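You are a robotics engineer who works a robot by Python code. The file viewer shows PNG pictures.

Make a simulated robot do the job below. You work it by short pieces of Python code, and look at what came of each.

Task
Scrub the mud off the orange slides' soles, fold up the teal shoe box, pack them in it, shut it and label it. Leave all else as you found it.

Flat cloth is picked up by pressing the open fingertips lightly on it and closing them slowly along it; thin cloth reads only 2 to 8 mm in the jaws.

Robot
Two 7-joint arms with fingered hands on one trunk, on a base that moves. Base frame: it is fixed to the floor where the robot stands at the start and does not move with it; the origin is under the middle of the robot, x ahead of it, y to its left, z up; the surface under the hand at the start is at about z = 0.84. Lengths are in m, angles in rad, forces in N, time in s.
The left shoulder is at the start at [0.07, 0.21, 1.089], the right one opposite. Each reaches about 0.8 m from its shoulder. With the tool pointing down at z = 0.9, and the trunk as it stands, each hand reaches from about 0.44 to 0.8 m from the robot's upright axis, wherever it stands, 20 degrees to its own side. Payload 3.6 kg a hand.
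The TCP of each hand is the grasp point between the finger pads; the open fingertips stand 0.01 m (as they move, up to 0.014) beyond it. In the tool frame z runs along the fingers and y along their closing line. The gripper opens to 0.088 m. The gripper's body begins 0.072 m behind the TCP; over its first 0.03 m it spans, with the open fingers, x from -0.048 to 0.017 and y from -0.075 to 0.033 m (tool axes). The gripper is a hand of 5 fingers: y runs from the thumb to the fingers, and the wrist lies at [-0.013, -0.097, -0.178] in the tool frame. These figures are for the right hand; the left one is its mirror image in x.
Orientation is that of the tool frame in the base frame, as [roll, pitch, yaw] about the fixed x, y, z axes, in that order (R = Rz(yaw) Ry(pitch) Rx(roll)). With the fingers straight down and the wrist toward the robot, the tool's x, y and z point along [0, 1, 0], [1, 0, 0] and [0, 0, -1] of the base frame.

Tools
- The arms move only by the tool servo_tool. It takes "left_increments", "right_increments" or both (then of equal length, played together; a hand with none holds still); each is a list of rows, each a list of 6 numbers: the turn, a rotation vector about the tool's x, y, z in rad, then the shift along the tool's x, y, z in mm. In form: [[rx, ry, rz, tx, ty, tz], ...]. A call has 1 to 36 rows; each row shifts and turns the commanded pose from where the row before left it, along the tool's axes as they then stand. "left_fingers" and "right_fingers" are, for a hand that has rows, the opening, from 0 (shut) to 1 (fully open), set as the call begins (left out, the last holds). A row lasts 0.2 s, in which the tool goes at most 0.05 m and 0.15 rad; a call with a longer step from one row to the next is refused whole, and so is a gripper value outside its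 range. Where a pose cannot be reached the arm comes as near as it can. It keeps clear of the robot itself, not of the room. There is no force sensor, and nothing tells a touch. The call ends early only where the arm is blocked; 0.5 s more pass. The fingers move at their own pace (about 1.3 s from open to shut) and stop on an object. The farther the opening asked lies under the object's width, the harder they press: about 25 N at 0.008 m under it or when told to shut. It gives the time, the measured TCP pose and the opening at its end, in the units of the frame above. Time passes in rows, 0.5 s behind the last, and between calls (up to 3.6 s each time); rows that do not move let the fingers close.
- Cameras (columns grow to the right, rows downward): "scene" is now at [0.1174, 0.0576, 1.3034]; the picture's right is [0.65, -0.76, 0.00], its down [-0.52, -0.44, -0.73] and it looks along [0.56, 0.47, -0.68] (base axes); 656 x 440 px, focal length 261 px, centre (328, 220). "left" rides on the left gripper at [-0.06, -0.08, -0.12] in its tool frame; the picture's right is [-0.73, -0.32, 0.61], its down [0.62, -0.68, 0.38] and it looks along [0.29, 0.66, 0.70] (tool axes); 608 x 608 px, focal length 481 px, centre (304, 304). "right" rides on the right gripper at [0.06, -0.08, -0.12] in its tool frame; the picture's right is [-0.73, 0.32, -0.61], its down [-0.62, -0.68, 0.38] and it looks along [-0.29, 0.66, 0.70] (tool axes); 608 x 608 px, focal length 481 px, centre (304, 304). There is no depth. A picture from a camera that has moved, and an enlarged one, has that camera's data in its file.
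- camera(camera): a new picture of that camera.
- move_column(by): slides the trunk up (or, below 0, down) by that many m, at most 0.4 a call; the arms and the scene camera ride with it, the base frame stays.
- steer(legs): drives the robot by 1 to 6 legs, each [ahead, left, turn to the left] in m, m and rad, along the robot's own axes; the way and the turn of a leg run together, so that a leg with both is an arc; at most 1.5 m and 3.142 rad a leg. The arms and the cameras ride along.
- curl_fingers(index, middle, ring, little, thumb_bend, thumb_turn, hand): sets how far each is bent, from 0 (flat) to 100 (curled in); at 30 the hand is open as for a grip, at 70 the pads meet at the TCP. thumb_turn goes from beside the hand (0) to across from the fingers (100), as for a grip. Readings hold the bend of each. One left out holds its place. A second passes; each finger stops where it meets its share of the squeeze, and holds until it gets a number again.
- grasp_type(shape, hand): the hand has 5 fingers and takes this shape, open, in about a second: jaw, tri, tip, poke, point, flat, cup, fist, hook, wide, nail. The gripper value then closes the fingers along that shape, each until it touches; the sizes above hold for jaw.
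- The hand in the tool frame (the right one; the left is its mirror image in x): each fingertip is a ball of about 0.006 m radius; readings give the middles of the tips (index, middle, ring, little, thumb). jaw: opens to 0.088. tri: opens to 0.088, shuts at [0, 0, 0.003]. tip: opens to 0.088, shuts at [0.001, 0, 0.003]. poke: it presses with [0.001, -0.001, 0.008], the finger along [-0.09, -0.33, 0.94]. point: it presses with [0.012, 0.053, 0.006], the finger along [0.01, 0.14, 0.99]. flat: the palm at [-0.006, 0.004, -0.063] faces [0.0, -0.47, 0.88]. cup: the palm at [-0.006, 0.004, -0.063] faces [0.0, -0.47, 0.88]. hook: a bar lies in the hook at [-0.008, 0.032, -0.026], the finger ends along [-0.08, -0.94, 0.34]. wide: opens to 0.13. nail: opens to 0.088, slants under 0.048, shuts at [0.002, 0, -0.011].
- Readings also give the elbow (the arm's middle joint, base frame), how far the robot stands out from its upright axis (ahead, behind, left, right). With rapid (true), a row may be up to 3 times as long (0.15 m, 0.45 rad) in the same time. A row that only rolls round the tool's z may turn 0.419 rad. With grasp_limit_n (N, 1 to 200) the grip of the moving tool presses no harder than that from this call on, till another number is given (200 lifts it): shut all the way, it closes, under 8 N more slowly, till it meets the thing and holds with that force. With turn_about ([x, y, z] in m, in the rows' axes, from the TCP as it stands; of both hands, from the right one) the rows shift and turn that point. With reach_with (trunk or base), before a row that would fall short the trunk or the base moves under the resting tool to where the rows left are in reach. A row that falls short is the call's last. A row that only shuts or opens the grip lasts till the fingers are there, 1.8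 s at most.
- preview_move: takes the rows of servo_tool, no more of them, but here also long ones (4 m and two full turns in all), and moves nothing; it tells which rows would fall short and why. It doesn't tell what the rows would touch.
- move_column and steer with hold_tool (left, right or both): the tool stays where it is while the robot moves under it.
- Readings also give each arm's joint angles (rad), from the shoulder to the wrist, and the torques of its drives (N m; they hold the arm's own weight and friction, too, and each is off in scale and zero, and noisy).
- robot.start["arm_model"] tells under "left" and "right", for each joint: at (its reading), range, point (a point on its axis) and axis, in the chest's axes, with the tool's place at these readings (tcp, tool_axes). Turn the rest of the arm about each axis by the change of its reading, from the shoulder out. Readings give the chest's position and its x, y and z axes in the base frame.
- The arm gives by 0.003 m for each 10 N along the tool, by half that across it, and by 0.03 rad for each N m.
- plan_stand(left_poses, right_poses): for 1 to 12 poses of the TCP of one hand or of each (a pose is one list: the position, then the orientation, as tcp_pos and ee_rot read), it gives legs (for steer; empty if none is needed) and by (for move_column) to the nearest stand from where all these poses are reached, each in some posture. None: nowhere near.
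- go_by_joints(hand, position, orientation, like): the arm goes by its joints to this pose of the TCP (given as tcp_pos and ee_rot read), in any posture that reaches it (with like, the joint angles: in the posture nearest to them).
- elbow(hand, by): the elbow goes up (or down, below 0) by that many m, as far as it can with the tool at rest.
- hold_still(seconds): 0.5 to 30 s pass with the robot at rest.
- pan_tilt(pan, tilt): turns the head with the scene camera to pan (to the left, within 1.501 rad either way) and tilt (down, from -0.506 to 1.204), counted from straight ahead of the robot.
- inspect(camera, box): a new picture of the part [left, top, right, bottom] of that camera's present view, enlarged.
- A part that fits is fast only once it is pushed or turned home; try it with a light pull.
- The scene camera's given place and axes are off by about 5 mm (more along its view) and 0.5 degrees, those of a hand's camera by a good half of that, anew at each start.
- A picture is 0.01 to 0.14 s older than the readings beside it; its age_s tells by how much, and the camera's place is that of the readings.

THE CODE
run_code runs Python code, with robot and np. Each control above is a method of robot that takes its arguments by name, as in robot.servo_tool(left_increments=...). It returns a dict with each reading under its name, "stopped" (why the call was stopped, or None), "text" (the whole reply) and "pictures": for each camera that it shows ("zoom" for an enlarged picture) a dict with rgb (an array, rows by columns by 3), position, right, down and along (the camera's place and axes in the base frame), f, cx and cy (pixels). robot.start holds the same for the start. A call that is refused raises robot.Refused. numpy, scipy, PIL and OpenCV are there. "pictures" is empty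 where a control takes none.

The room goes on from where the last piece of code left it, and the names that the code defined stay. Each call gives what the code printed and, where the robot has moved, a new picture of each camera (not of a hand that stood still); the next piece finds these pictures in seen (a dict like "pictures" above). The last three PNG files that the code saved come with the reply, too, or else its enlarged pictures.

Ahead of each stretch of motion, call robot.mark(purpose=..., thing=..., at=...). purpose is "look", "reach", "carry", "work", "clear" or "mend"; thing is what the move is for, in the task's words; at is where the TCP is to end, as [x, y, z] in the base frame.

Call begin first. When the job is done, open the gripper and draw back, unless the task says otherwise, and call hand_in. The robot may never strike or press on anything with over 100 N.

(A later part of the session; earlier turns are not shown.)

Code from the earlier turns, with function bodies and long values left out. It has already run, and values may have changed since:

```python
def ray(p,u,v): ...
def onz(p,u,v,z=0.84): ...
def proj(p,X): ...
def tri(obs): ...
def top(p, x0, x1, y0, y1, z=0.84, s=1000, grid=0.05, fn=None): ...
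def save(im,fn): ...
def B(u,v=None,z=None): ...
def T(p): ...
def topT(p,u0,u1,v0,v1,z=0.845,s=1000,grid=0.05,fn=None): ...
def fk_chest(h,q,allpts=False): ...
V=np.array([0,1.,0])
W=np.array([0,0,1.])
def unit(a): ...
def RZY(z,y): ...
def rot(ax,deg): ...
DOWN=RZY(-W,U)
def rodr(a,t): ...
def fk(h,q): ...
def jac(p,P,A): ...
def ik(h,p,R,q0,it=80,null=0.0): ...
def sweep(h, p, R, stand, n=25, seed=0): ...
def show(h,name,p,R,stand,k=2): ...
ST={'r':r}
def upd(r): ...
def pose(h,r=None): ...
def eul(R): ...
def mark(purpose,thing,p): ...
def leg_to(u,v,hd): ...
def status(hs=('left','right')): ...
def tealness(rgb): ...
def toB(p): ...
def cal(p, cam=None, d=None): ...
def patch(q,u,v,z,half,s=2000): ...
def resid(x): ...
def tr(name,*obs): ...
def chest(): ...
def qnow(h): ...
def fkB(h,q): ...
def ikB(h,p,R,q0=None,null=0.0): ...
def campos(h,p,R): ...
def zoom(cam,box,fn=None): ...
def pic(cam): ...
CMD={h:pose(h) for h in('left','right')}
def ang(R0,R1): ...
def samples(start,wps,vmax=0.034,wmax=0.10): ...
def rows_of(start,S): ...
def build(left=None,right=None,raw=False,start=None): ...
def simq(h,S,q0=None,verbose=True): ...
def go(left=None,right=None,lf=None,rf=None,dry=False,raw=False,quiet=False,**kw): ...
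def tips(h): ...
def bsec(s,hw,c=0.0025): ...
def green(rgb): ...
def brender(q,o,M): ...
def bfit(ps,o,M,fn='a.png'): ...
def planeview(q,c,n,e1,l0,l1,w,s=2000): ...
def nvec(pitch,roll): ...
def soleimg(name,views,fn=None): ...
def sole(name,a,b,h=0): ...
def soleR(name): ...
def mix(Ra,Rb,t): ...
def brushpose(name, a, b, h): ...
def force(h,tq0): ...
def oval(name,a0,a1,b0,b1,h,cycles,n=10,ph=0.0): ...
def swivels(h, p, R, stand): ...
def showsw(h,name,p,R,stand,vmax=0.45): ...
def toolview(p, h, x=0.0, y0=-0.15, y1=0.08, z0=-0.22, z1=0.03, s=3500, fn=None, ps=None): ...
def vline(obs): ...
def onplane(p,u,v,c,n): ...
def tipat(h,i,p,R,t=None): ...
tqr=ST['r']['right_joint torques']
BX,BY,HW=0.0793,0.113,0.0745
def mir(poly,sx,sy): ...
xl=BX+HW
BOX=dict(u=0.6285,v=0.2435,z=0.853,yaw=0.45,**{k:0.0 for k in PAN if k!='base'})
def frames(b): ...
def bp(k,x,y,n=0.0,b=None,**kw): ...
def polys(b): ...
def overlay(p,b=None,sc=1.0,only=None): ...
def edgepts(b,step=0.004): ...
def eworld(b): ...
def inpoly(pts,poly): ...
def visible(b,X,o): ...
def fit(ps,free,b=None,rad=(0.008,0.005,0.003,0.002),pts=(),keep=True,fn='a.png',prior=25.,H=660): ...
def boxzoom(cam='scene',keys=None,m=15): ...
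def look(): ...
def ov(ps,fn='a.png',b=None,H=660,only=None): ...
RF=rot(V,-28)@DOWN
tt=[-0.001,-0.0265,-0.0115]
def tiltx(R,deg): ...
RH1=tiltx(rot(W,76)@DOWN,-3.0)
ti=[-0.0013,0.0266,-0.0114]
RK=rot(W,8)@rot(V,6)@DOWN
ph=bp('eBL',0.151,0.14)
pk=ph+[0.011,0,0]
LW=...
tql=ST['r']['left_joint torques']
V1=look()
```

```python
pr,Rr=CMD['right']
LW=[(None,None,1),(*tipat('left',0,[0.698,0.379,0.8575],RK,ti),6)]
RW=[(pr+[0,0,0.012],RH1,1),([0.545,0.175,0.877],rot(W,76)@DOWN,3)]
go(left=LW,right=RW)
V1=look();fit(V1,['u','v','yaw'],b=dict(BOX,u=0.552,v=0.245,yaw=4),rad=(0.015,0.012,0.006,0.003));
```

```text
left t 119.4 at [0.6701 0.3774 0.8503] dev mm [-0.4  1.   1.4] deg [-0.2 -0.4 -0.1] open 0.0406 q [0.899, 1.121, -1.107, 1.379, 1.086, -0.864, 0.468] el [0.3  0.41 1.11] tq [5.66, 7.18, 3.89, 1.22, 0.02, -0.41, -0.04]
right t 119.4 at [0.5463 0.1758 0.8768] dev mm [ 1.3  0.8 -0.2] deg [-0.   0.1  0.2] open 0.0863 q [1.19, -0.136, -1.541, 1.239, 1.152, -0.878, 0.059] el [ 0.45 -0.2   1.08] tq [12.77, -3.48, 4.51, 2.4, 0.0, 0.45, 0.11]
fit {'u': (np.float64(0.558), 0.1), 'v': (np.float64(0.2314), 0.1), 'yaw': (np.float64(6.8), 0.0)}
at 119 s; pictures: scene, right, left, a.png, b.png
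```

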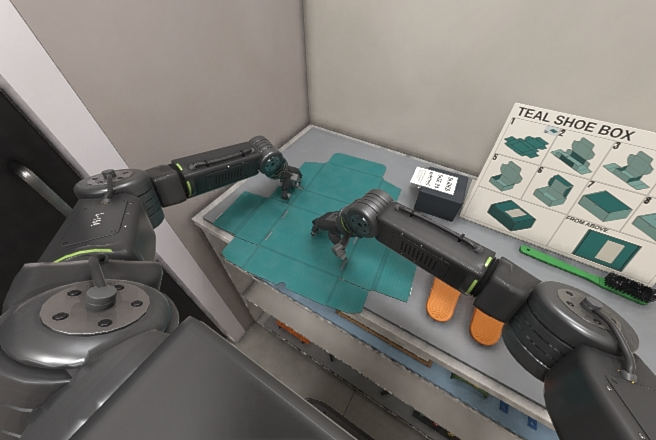

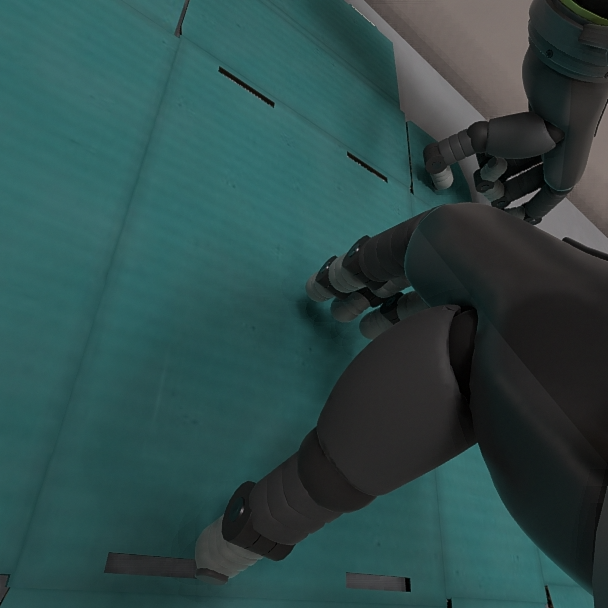

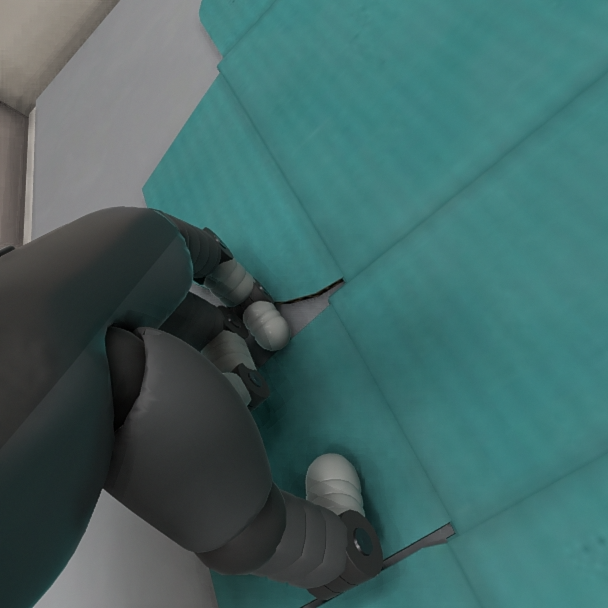

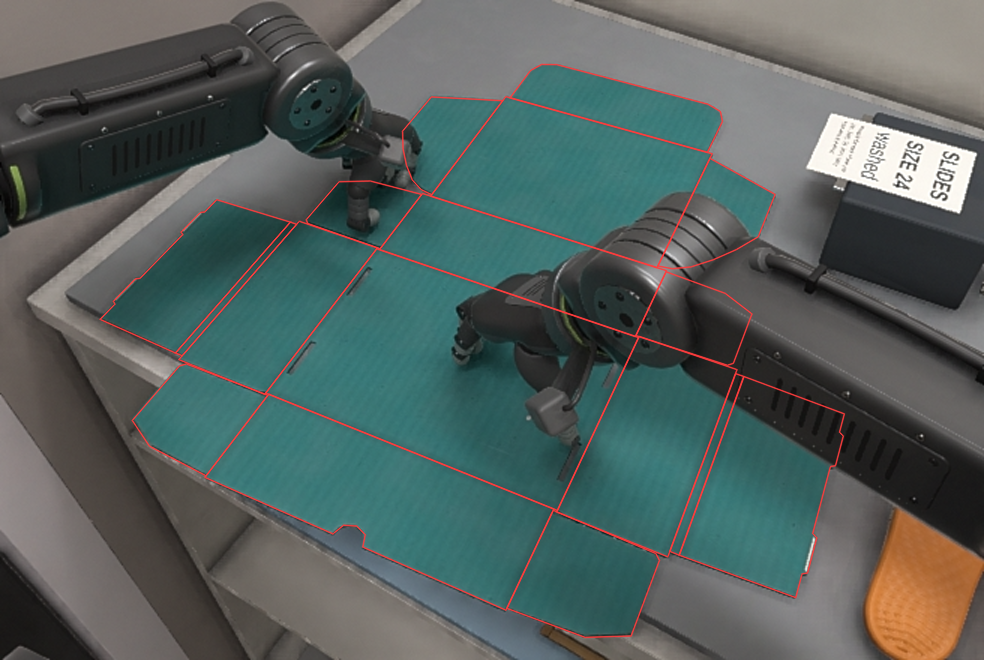

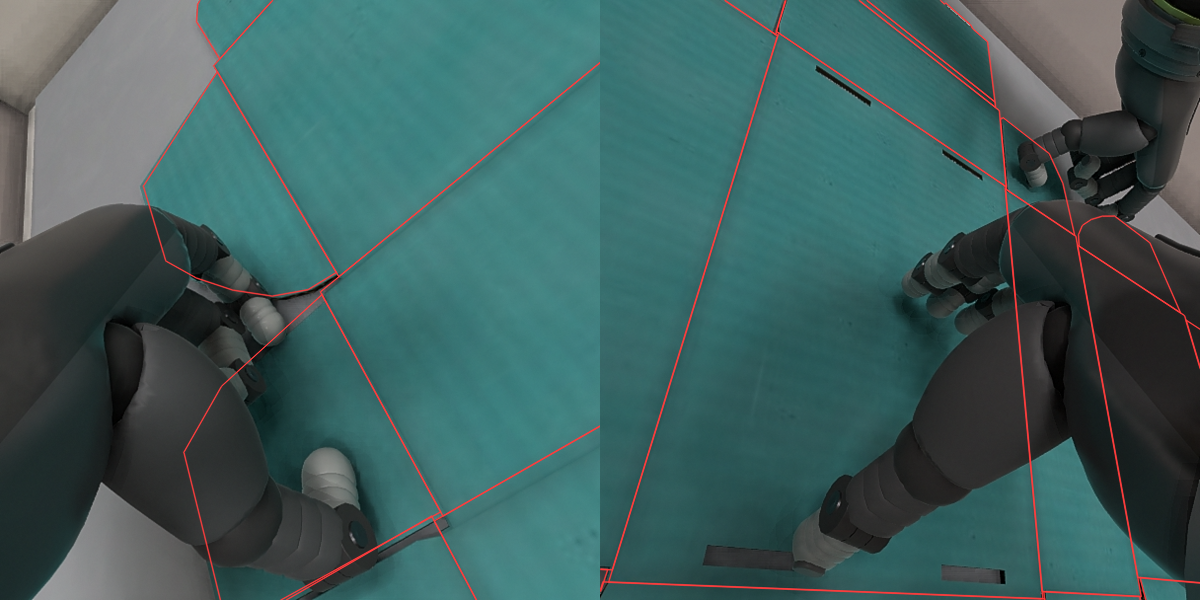

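```python
def YW(): return rot(W,BOX['yaw'])
def bx(x,y,z=0.0): return bp('base',x,y,z)
RF=YW()@rot(V,-28)@DOWN
RHB=YW()@tiltx(rot(W,74)@DOWN,-1)
pH=bx(-0.002,-0.06,0.0075)
LW=[(*tipat('left',0,[0.69,0.375,0.885],RK,ti),2),([0.52,0.315,0.915],mix(RK,RF,0.55),6),(*tipat('left',4,bx(-xl-0.014,0.07,0.022),RF,tt),5),(*tipat('left',4,bx(-xl-0.011,0.07,-0.012),RF,tt),2),(*tipat('left',4,bx(-xl+0.011,0.07,-0.012),RF,tt),2)]
RW=[(None,None,2),(pH+[0,0,0.012],RHB,2),(pH,RHB,2)]
go(left=LW,right=RW,dry=True)
mark('reach','teal shoe box',LW[-1][0])
go(left=LW,right=RW)
print(tips('left')[[0,4]],force('right',tqr))
```

```text
left 17 rows, max 32.3 0.071
 sim left err 0.0039 margin 0.02 q [ 0.59  1.61 -1.77  2.34 -0.87 -1.08  2.23] elbow v 0.41..0.46 zmin 1.11
right 17 rows, max 9.5 0.043
 sim right err 0.0001 margin 0.24 q [ 1.16 -0.16 -1.52  1.1   1.28 -0.83 -0.2 ] elbow v -0.20..-0.20 zmin 1.07
every row is in reach
left t 123.5 at [0.434  0.2879 0.8447] dev mm [-2.3 -0.5  0.4] deg [-0.3  0.1 -0.1] open 0.041 q [0.586, 1.621, -1.775, 2.363, -0.873, -1.084, 2.222] el [0.17 0.45 1.17] tq [1.9, 7.85, 2.68, 3.33, -0.29, -0.46, 0.02]
right t 123.5 at [0.5642 0.1725 0.8632] dev mm [1.1 0.8 1.7] deg [ 0.2 -0.1 -0.1] open 0.0757 q [1.162, -0.15, -1.508, 1.115, 1.276, -0.841, -0.199] el [ 0.45 -0.2   1.07] tq [11.76, -4.02, 2.64, 1.72, 0.14, 0.08, 0.06]
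[[0.4525 0.2885 0.8671]
 [0.4052 0.2837 0.8411]] [ 2.469  -2.1671  4.8365]
at 124 s; pictures: scene, right, left
```

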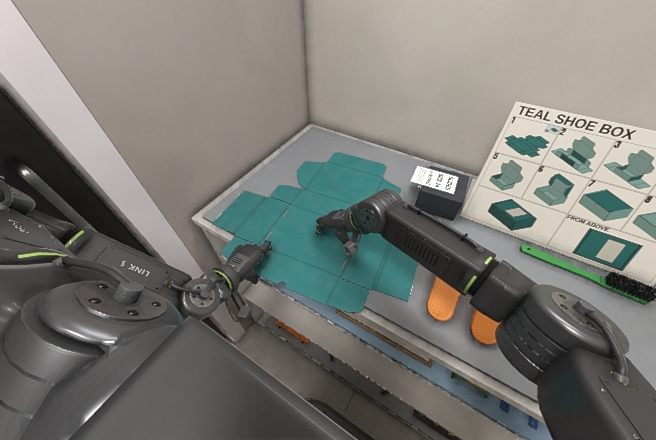

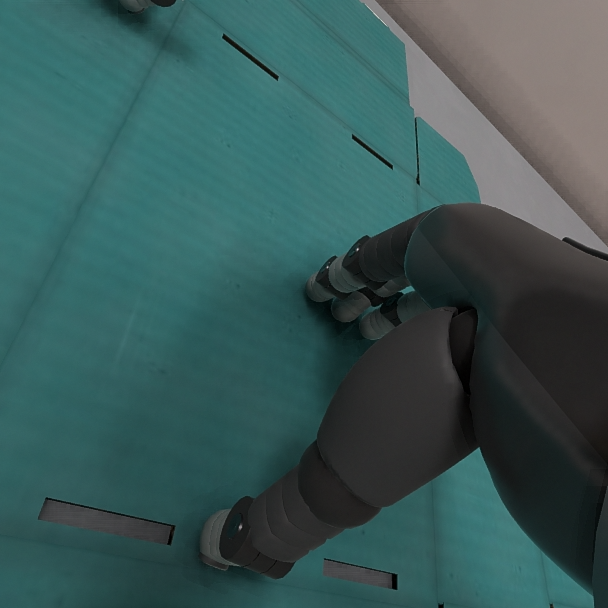

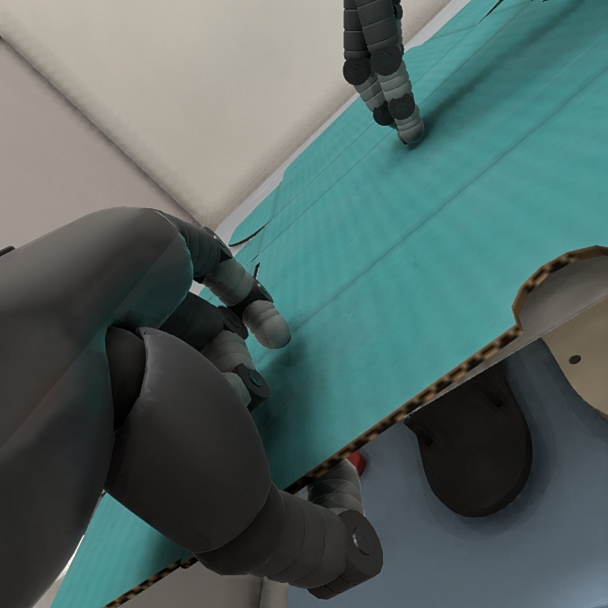

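```python
def front_pose(phi,r=0.062,y=0.07):
    tl=np.interp(phi,[0,60,110],[28,18,8]);return tipat('left',4,bp('F',-BX-r,y,-0.0085,F=phi)+YW()@[0.002,0,0],YW()@rot(V,-tl)@DOWN,tt)
S=[front_pose(a) for a in(3,12,24,38,52,66,80,92,102,109,112)]
go(left=S,raw=True,dry=True)
mark('work','teal shoe box',S[-1][0])
go(left=S,raw=True)
print(tips('left')[[0,4]],force('right',tqr))
V1=look();fit(V1,['u','v','yaw','F','eFL','eFR'],b=dict(BOX,F=110),rad=(0.01,0.006,0.003));
```

```text
left 11 rows, max 14.5 0.049
 sim left err 0.0001 margin 0.02 q [ 0.76  1.65 -1.26  2.33  0.4  -0.81  1.37] elbow v 0.46..0.46 zmin 1.18
every row is in reach
left t 128.7 at [0.5129 0.2988 0.9073] dev mm [-2.8  1.   0.3] deg [0.  0.1 0. ] open 0.0424 q [0.721, 1.669, -1.23, 2.337, 0.396, -0.796, 1.381] el [0.18 0.46 1.2 ] tq [3.51, 6.52, 5.56, 1.1, -0.37, 0.65, 0.1]
[[0.5378 0.3001 0.9221]
 [0.4851 0.2934 0.915 ]] [ 3.516  -0.9733  4.2951]
fit {'u': (np.float64(0.5561), 0.3), 'v': (np.float64(0.2331), 0.2), 'yaw': (np.float64(9.0), 0.0), 'F': (np.float64(101.7), 0.3), 'eFL': (np.float64(30.1), 0.5), 'eFR': (np.float64(-10.2), 0.8)}
at 130 s; pictures: scene, left, a.png, b.png
```

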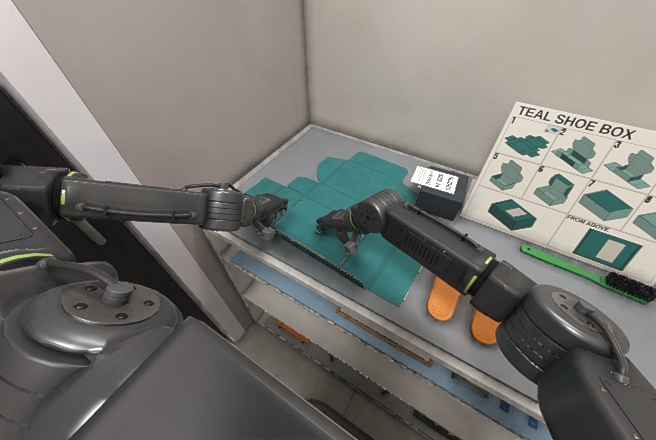

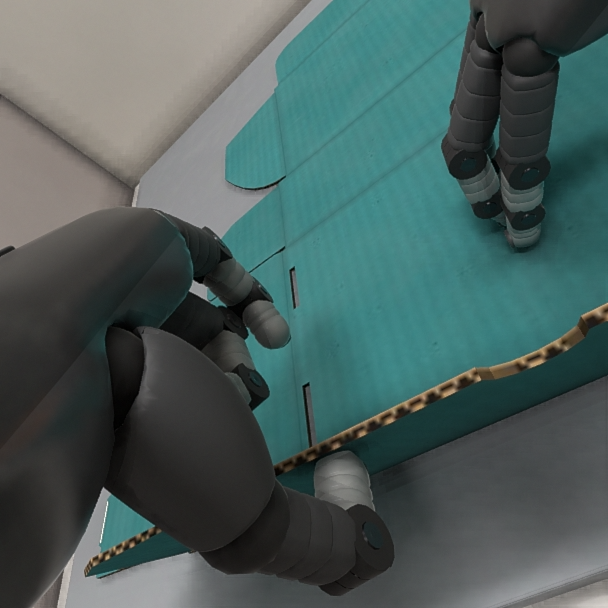

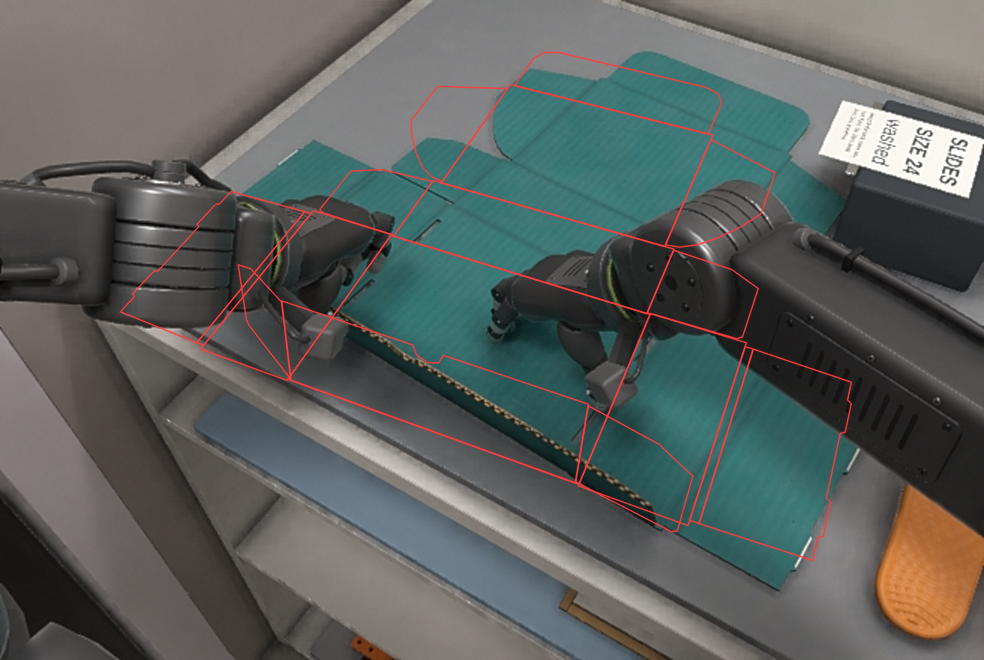

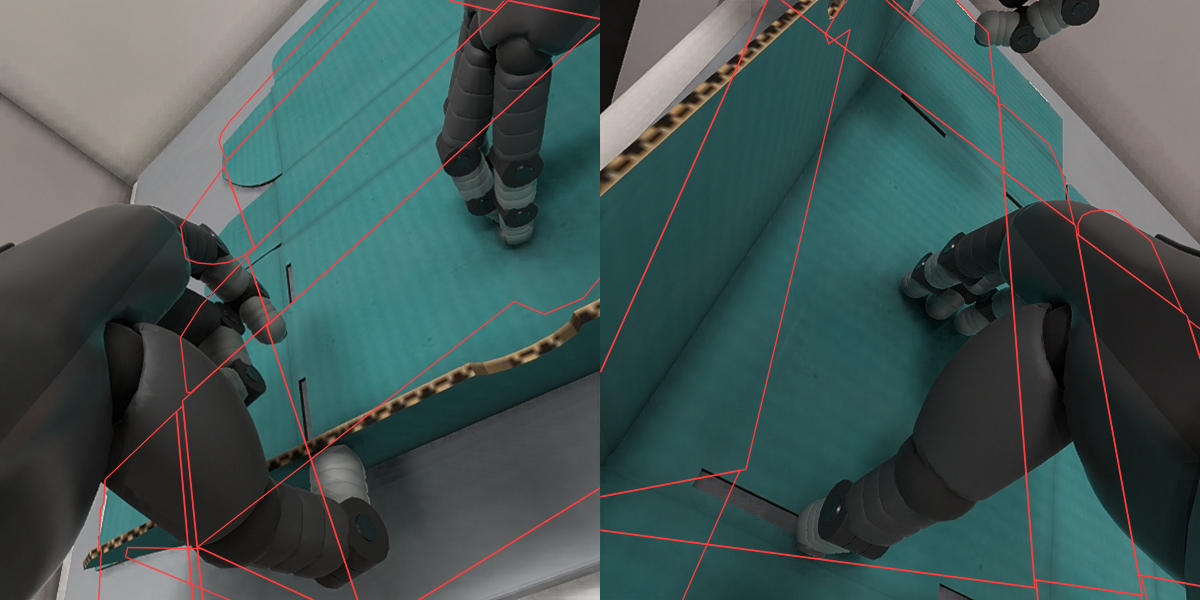

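```python
fit(V1,['u','v','yaw','F'],b=dict(BOX,u=0.578,v=0.231,yaw=-5,F=75,eFL=0,eFR=0),rad=(0.015,0.01,0.006,0.003),fn=None)
fit(V1,['u','v','yaw','F','eFL','eFR'],rad=(0.004,0.003));
print(bp('dR',xl+.125,-.1675),bp('dR',xl+.068,-.1675),ST['r']['left_fingertips'][4],force('left',[3.7, 5.7, 4.68, 2.35, -0.25, 0.15, 0.05]))
```

```text
fit {'u': (np.float64(0.5868), 0.1), 'v': (np.float64(0.2304), 0.1), 'yaw': (np.float64(-3.8), 0.0), 'F': (np.float64(69.4), 0.1)}
fit {'u': (np.float64(0.5867), 0.1), 'v': (np.float64(0.2303), 0.1), 'yaw': (np.float64(-3.8), 0.0), 'F': (np.float64(69.5), 0.1), 'eFL': (np.float64(-0.9), 0.2), 'eFR': (np.float64(-0.6), 0.2)}
[0.8537 0.0446 0.854 ] [0.7969 0.0484 0.854 ] [-0.0021, -0.0269, -0.0115] [-2.5994  0.4761  0.5188]
at 130 s; pictures: a.png, b.png
```

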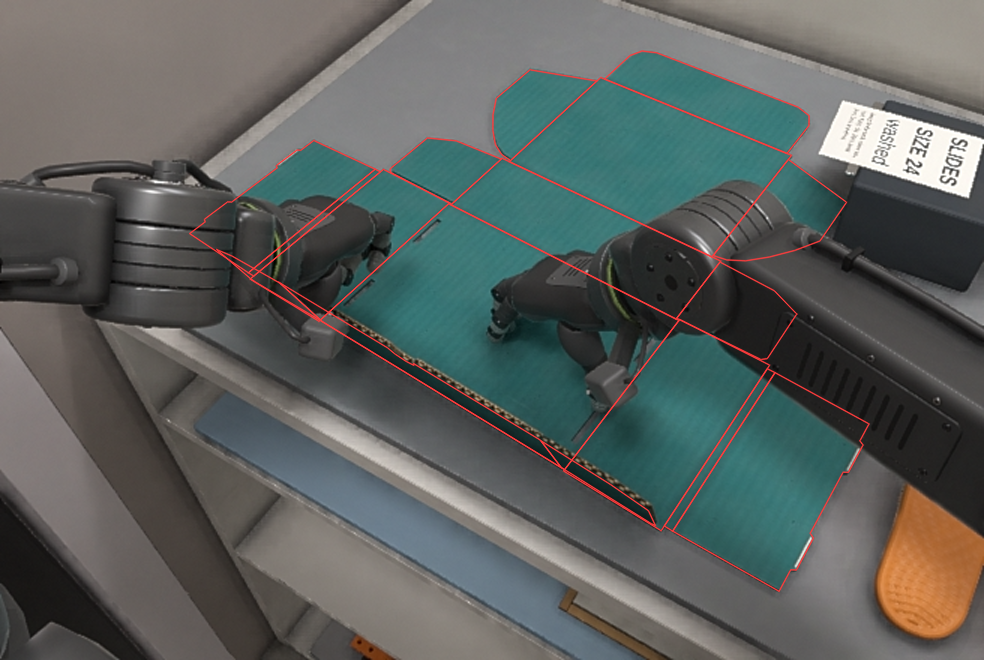

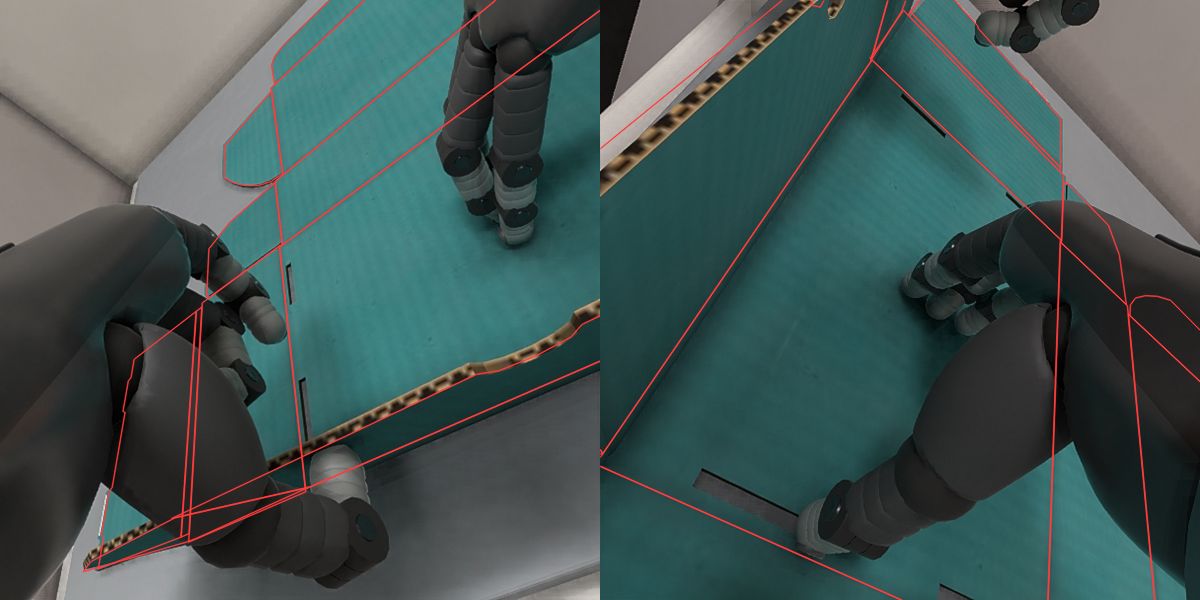

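```python
BOX.update(eFL=0,eFR=0)
y_now=((tips('left')[4]-bx(0,0))@YW())[1];print(y_now)
R_=CMD['left'][1]
go(left=[(*tipat('left',4,bp('F',-BX-0.062,y_now-0.01,-0.0095,F=45),R_,tt),4)])
V1=look();fit(V1,['u','v','yaw','F'],b=dict(BOX,F=52),rad=(0.015,0.01,0.006,0.003));
```

```text
0.056171172163072054
left t 133.7 at [0.4846 0.29   0.8839] dev mm [-3.2  0.7  0.5] deg [0.  0.1 0.1] open 0.0422 q [0.663, 1.677, -1.319, 2.389, 0.182, -0.81, 1.546] el [0.18 0.45 1.2 ] tq [2.11, 8.43, 4.23, 2.5, -0.28, -0.06, 0.03]
fit {'u': (np.float64(0.5881), 0.1), 'v': (np.float64(0.2302), 0.1), 'yaw': (np.float64(-3.8), 0.0), 'F': (np.float64(41.5), 0.1)}
at 135 s; pictures: scene, left, a.png, b.png
```

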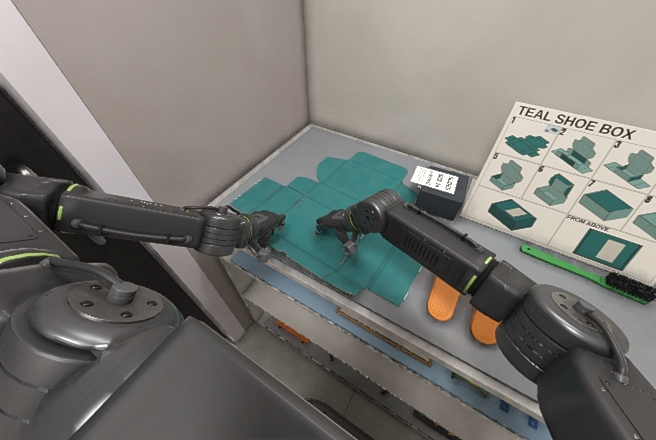

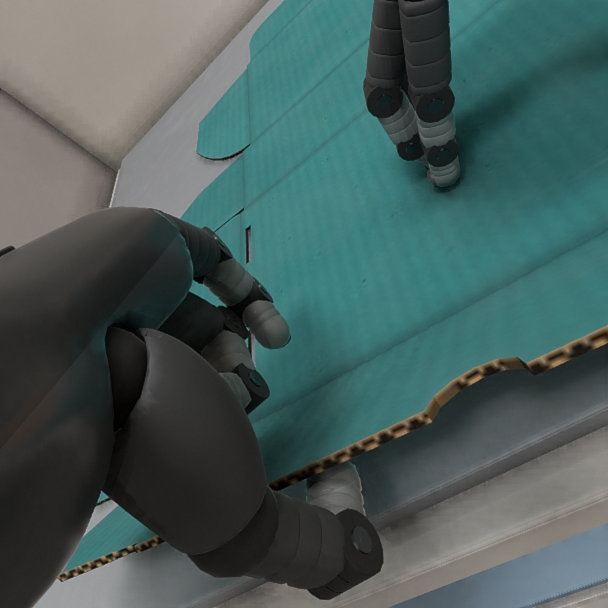

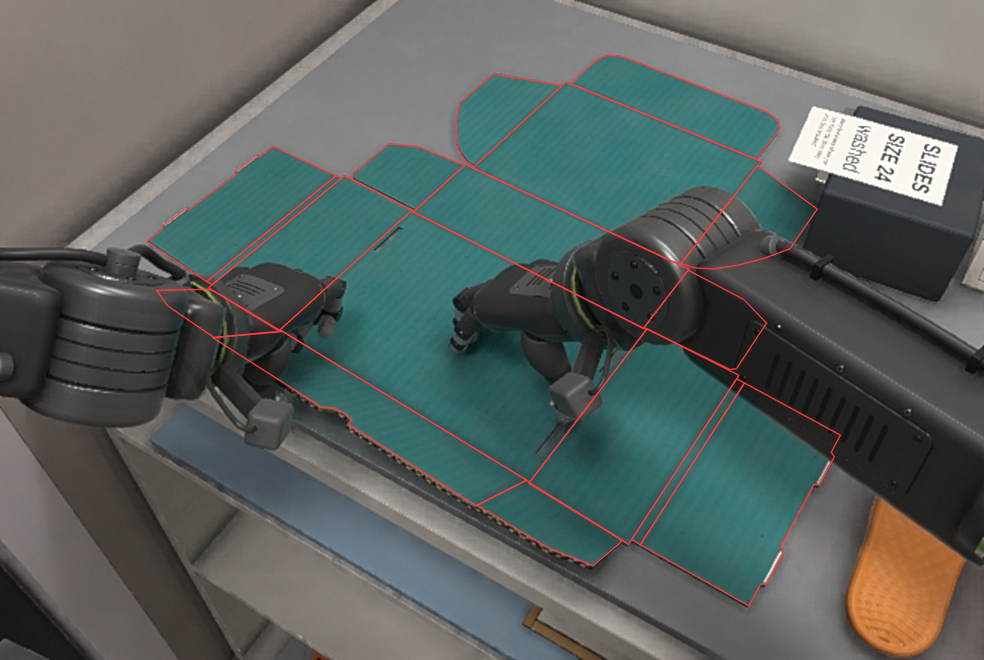

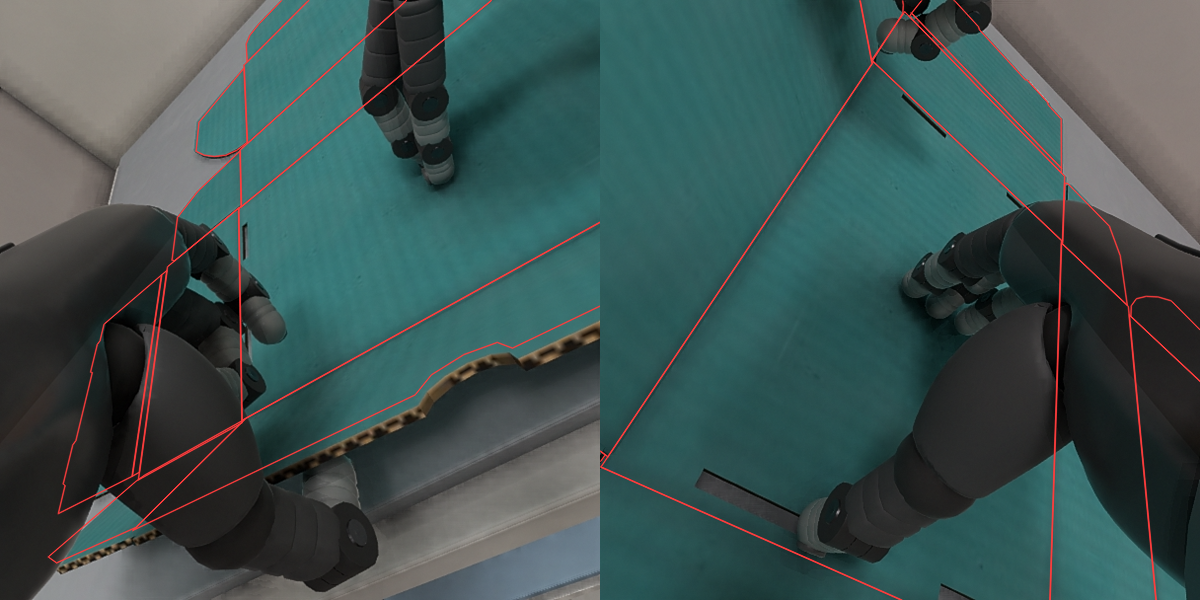

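```python
Q6=zoom('left',[260,410,420,570],'a.png')
Q7=zoom('right',[230,0,390,100],'b.png')
R_,t_=frames(BOX)['F'];print((tips('left')[4]-t_)@R_,ST['r']['left_fingertips'][4])
```

```text
[-0.1463  0.0433 -0.0077] [-0.0042, -0.0272, -0.0127]
at 138 s; pictures: a.png, b.png
```

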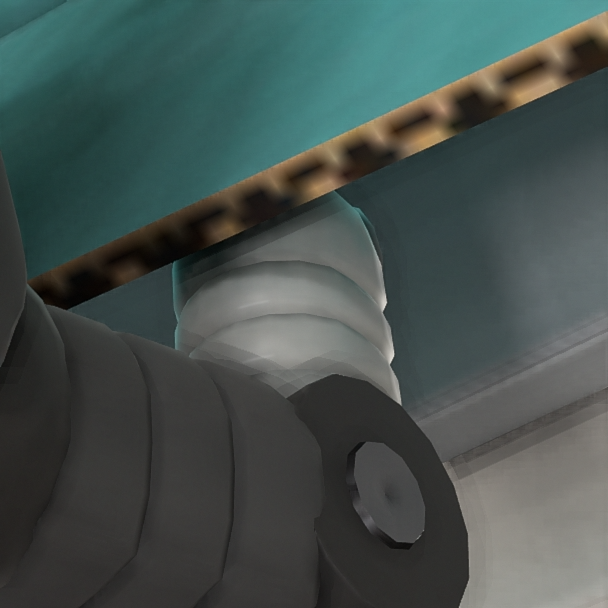

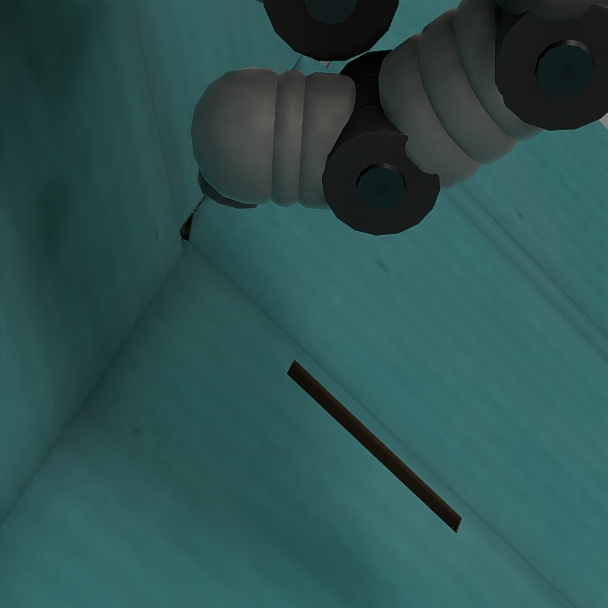

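```python
go(left=[(*tipat('left',4,bp('F',-BX-0.066,y_now-0.008,-0.0095,F=19),R_,tt),3)])
V1=look();fit(V1,['u','v','yaw','F'],b=dict(BOX,F=25),rad=(0.015,0.01,0.006,0.003));
R2_,t_=frames(BOX)['F'];print((tips('left')[4]-t_)@R2_,ST['r']['left_fingertips'][4])
Q6=zoom('left',[260,410,420,570],'c.png')
```

```text
Traceback (most recent call last):
  File "code79", line 2, in <module>
    go(left=[(*tipat('left',4,bp('F',-BX-0.066,y_now-0.008,-0.0095,F=19),R_,tt),3)])
    ~~^^^^^^^^^^^^^^^^^^^^^^^^^^^^^^^^^^^^^^^^^^^^^^^^^^^^^^^^^^^^^^^^^^^^^^^^^^^^^^
  File "code22", line 40, in go
    if not dry and not kw.get('rapid'): assert mt<=50 and mr<=0.15,(h,mt,mr)
                                               ^^^^^^^^^^^^^^^^^^^
AssertionError: ('left', np.float64(17.659265160835336), np.float64(1.0938964264966253))
at 138 s; pictures: none, as the robot has not moved
```

```python
go(left=[(*tipat('left',4,bp('F',-BX-0.066,y_now-0.008,-0.0095,F=19),CMD['left'][1],tt),3)])
V1=look();fit(V1,['u','v','yaw','F'],b=dict(BOX,F=25),rad=(0.015,0.01,0.006,0.003));
def inpanel(k,X):
    Rk,tk=frames(BOX)[k];return (X-tk)@Rk
print(inpanel('F',tips('left')[4]),ST['r']['left_fingertips'][4])
Q6=zoom('left',[260,410,420,570],'c.png')
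```

```text
left t 141.3 at [0.472  0.2928 0.8583] dev mm [-2.3  0.6 -0.5] deg [0.  0.1 0.1] open 0.0422 q [0.621, 1.663, -1.382, 2.363, 0.038, -0.792, 1.644] el [0.18 0.46 1.19] tq [2.08, 7.9, 3.5, 2.5, -0.11, 0.0, -0.03]
fit {'u': (np.float64(0.588), 0.1), 'v': (np.float64(0.2304), 0.1), 'yaw': (np.float64(-3.8), 0.0), 'F': (np.float64(28.3), 0.2)}
[-0.1449  0.0484 -0.0216] [-0.0009, -0.0267, -0.0116]
at 145 s; pictures: scene, left, a.png, b.png, c.png
```

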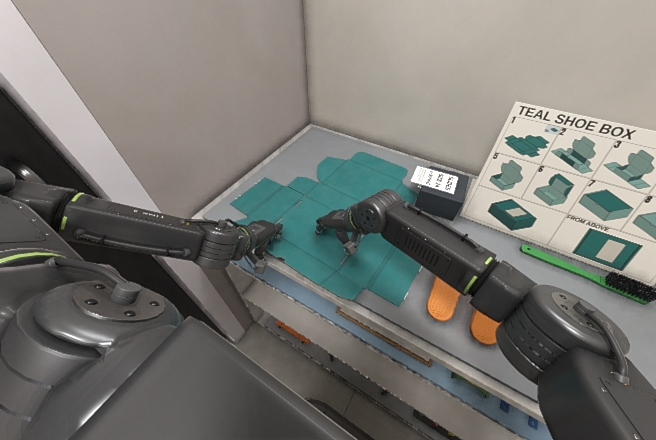

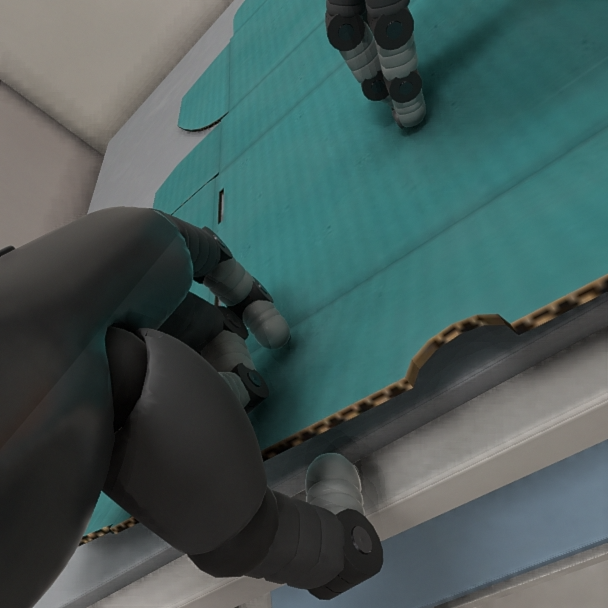

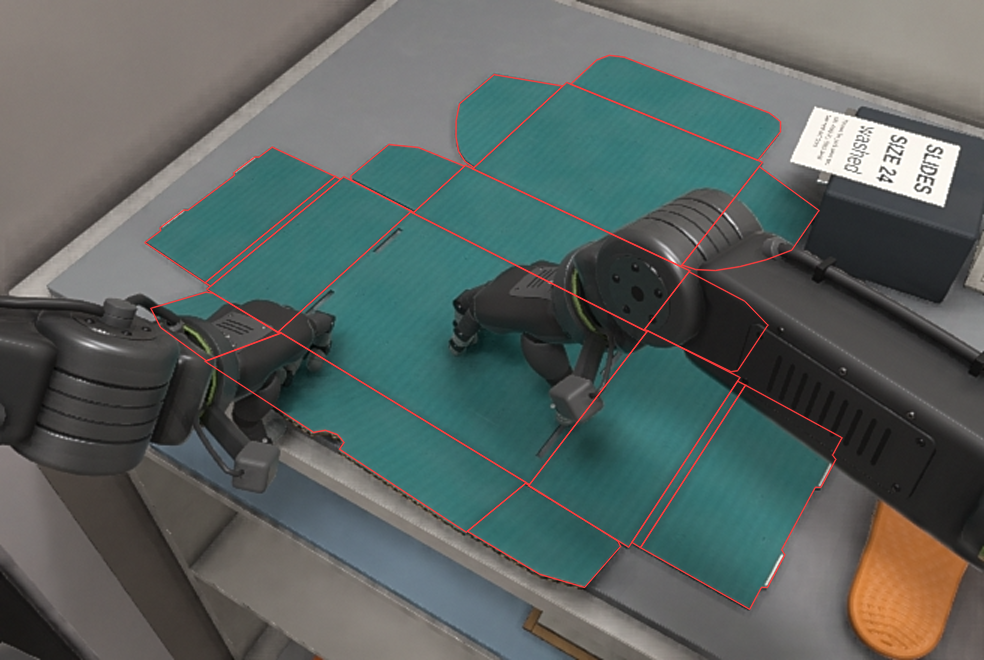

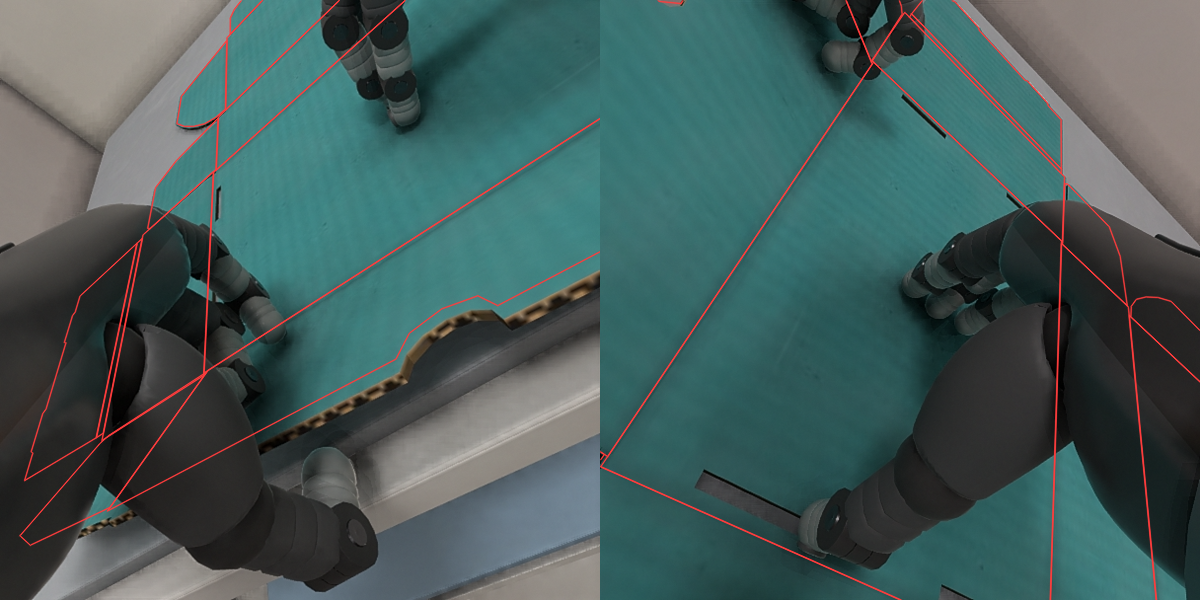

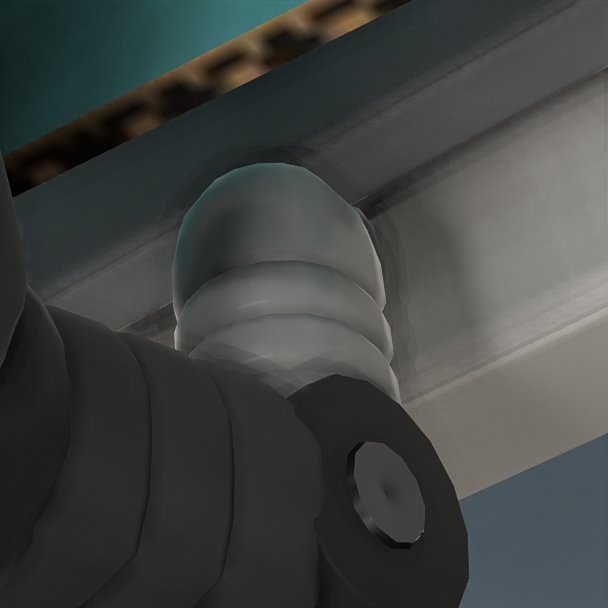

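```python
BOX['F']=27
mark('reach','teal shoe box',bp('F',-BX-0.045,0.05,0,F=50))
go(left=[(CMD['left'][0]+[0.001,0,0.011],None,1)],quiet=True)
upd(robot.grasp_type(shape='jaw',hand='left'))
print(tips('left'),[inpanel('F',t) for t in tips('left')[[0,4]]])
Rg=YW()@rot(V,-35)@DOWN
pg=bp('F',-BX-0.047,0.052,-0.001,F=48)
print(pg,ikB('left',pg,Rg)[:2])
```

```text
[[0.522  0.295  0.8746]
 [0.515  0.3067 0.8726]
 [0.5155 0.3217 0.8742]
 [0.5069 0.3331 0.8867]
 [0.4241 0.2864 0.8614]] [array([-0.0806,  0.06  ,  0.0225]), array([-0.161 ,  0.0449, -0.0334])]
[0.4803 0.2897 0.8883] (array([ 0.6287,  1.6999, -1.6457,  2.3089, -1.0354, -0.8457,  2.3289]), np.float64(7.916309497897763e-05))
at 148 s; pictures: scene, right, left
```

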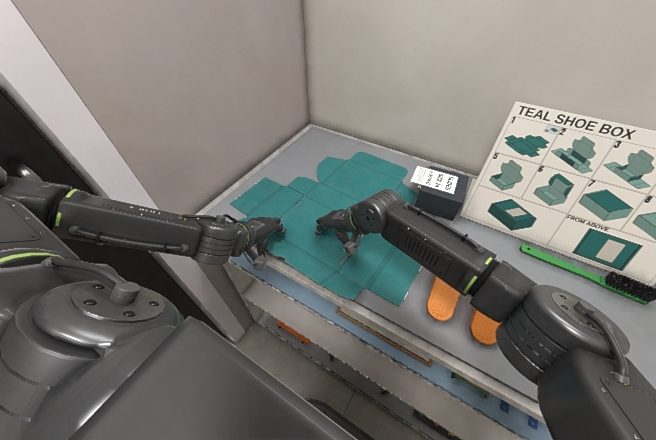

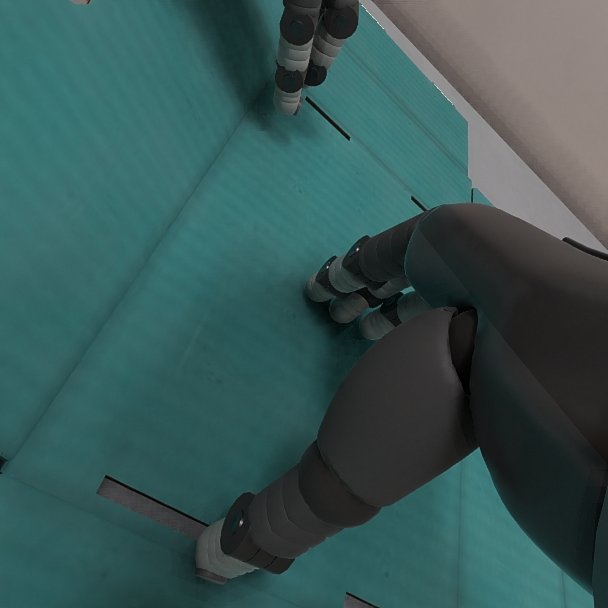

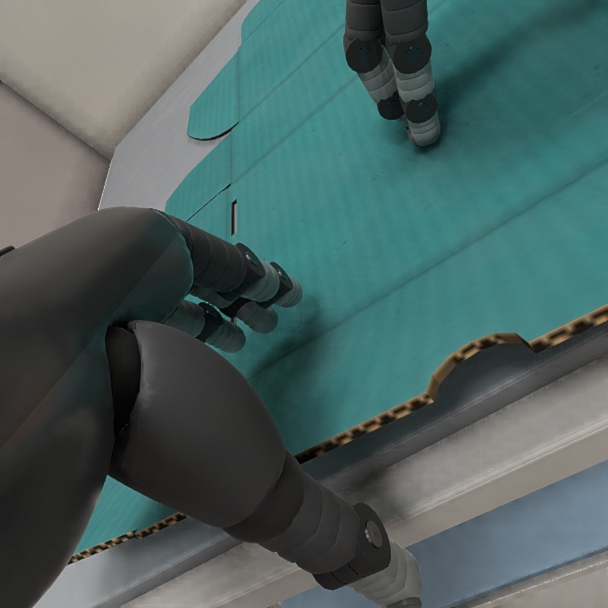

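```python
Rg=YW()@rot(V,-28)@DOWN
pg=bp('F',-BX-0.045,0.052,-0.001,F=58)
go(left=[(pg,Rg,4),(None,None,3)],lf=0.0)
print(ST['r']['left_fingertips'],ST['r']['left_bend'])
V1=look();fit(V1,['u','v','yaw','F'],b=dict(BOX,F=56),rad=(0.01,0.006,0.003));print([inpanel('F',t) for t in tips('left')])
```

```text
left t 149.8 at [0.4858 0.2899 0.8919] dev mm [-1.9  0.6  0.3] deg [0.  0.3 0.2] open 0.0414 q [0.644, 1.733, -1.553, 2.346, -0.766, -0.71, 2.152] el [0.16 0.45 1.21] tq [1.9, 7.96, 3.92, 2.63, -0.21, -0.49, 0.01]
[[-0.0051, 0.0192, 0.0039], [0.0086, 0.021, 0.0034], [0.0231, 0.0179, -0.0002], [0.0359, 0.0196, -0.0093], [0.0001, -0.0349, 0.003]] [58.0, 56.0, 60.0, 60.0, 45.0, 99.0]
fit {'u': (np.float64(0.5882), 0.1), 'v': (np.float64(0.23), 0.1), 'yaw': (np.float64(-3.8), 0.0), 'F': (np.float64(53.9), 0.3)}
[array([-0.119 ,  0.048 ,  0.0191]), array([-0.1193,  0.0617,  0.021 ]), array([-0.1233,  0.0762,  0.0184]), array([-0.1321,  0.0889,  0.0214]), array([-0.1279,  0.0531, -0.0343])]
at 151 s; pictures: scene, left, a.png, b.png
```

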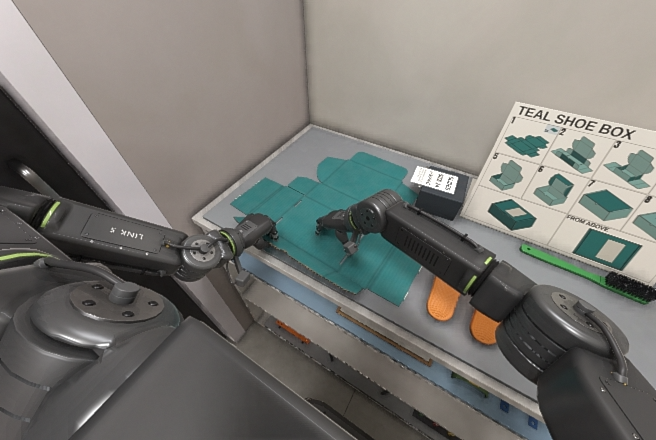

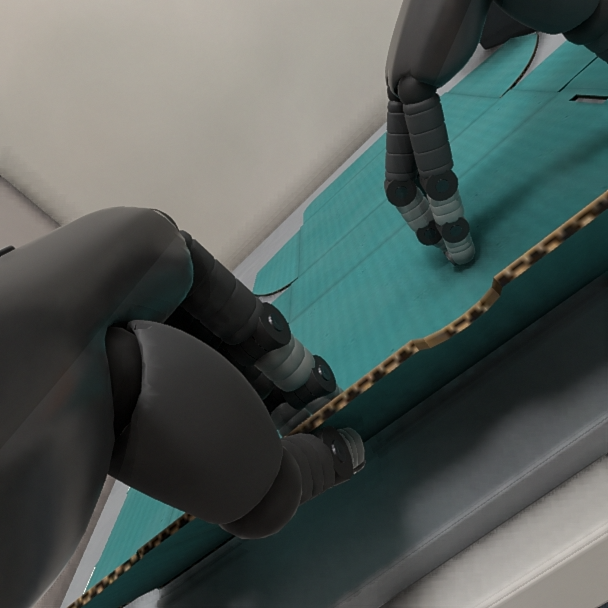

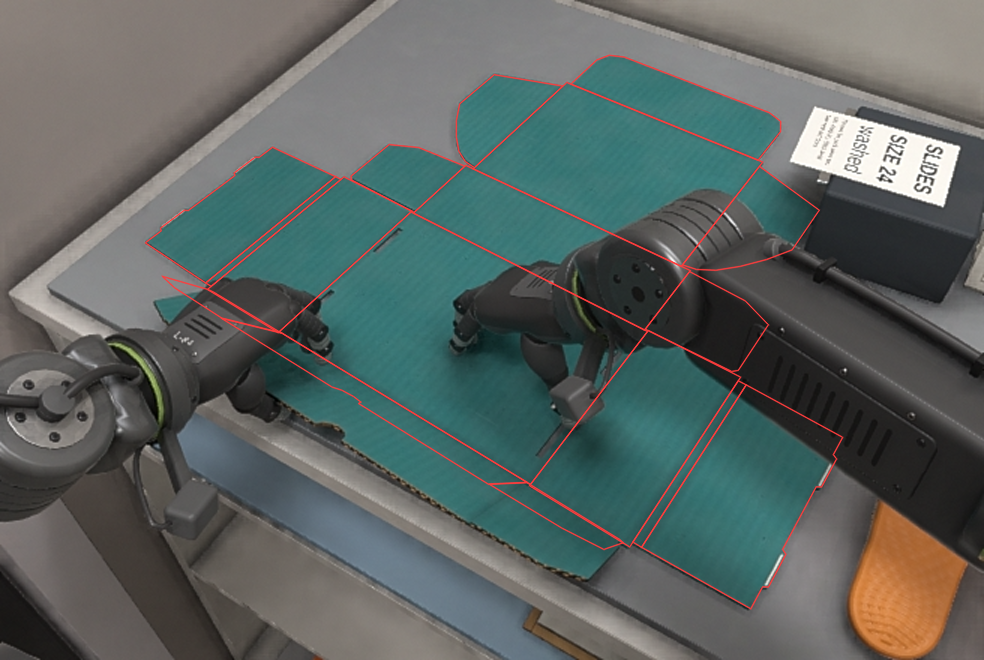

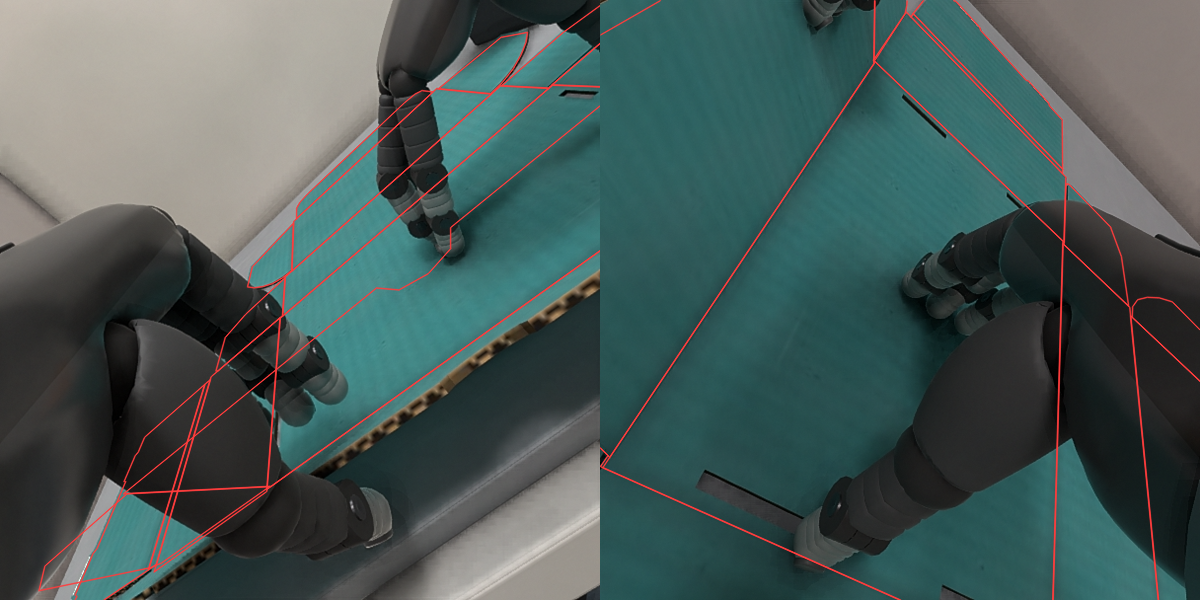

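```python
def rest(t=0.5): return upd(robot.hold_still(seconds=t))
rest();print(ST['r']['left_fingertips'],ST['r']['left_bend'],ST['r']['left_opening'])
V1=look();fit(V1,['u','v','yaw','F'],b=dict(BOX,F=46),rad=(0.012,0.006,0.003));print([inpanel('F',t) for t in tips('left')])
```

```text
[[-0.0043, -0.0045, 0.0017], [0.0083, -0.004, 0.0022], [0.0231, -0.0018, -0.0001], [0.0368, 0.0006, -0.0097], [-0.0008, -0.0149, 0.0013]] [73.0, 73.0, 72.0, 72.0, 60.0, 100.0] 0.0017
fit {'u': (np.float64(0.5878), 0.1), 'v': (np.float64(0.2299), 0.1), 'yaw': (np.float64(-3.8), 0.0), 'F': (np.float64(45.6), 0.1)}
[array([-0.1244,  0.05  ,  0.0024]), array([-0.1239,  0.0626,  0.0028]), array([-0.1256,  0.0774,  0.0055]), array([-0.1342,  0.0911,  0.0104]), array([-0.1277,  0.0535, -0.0074])]
at 152 s; pictures: scene, a.png, b.png
```

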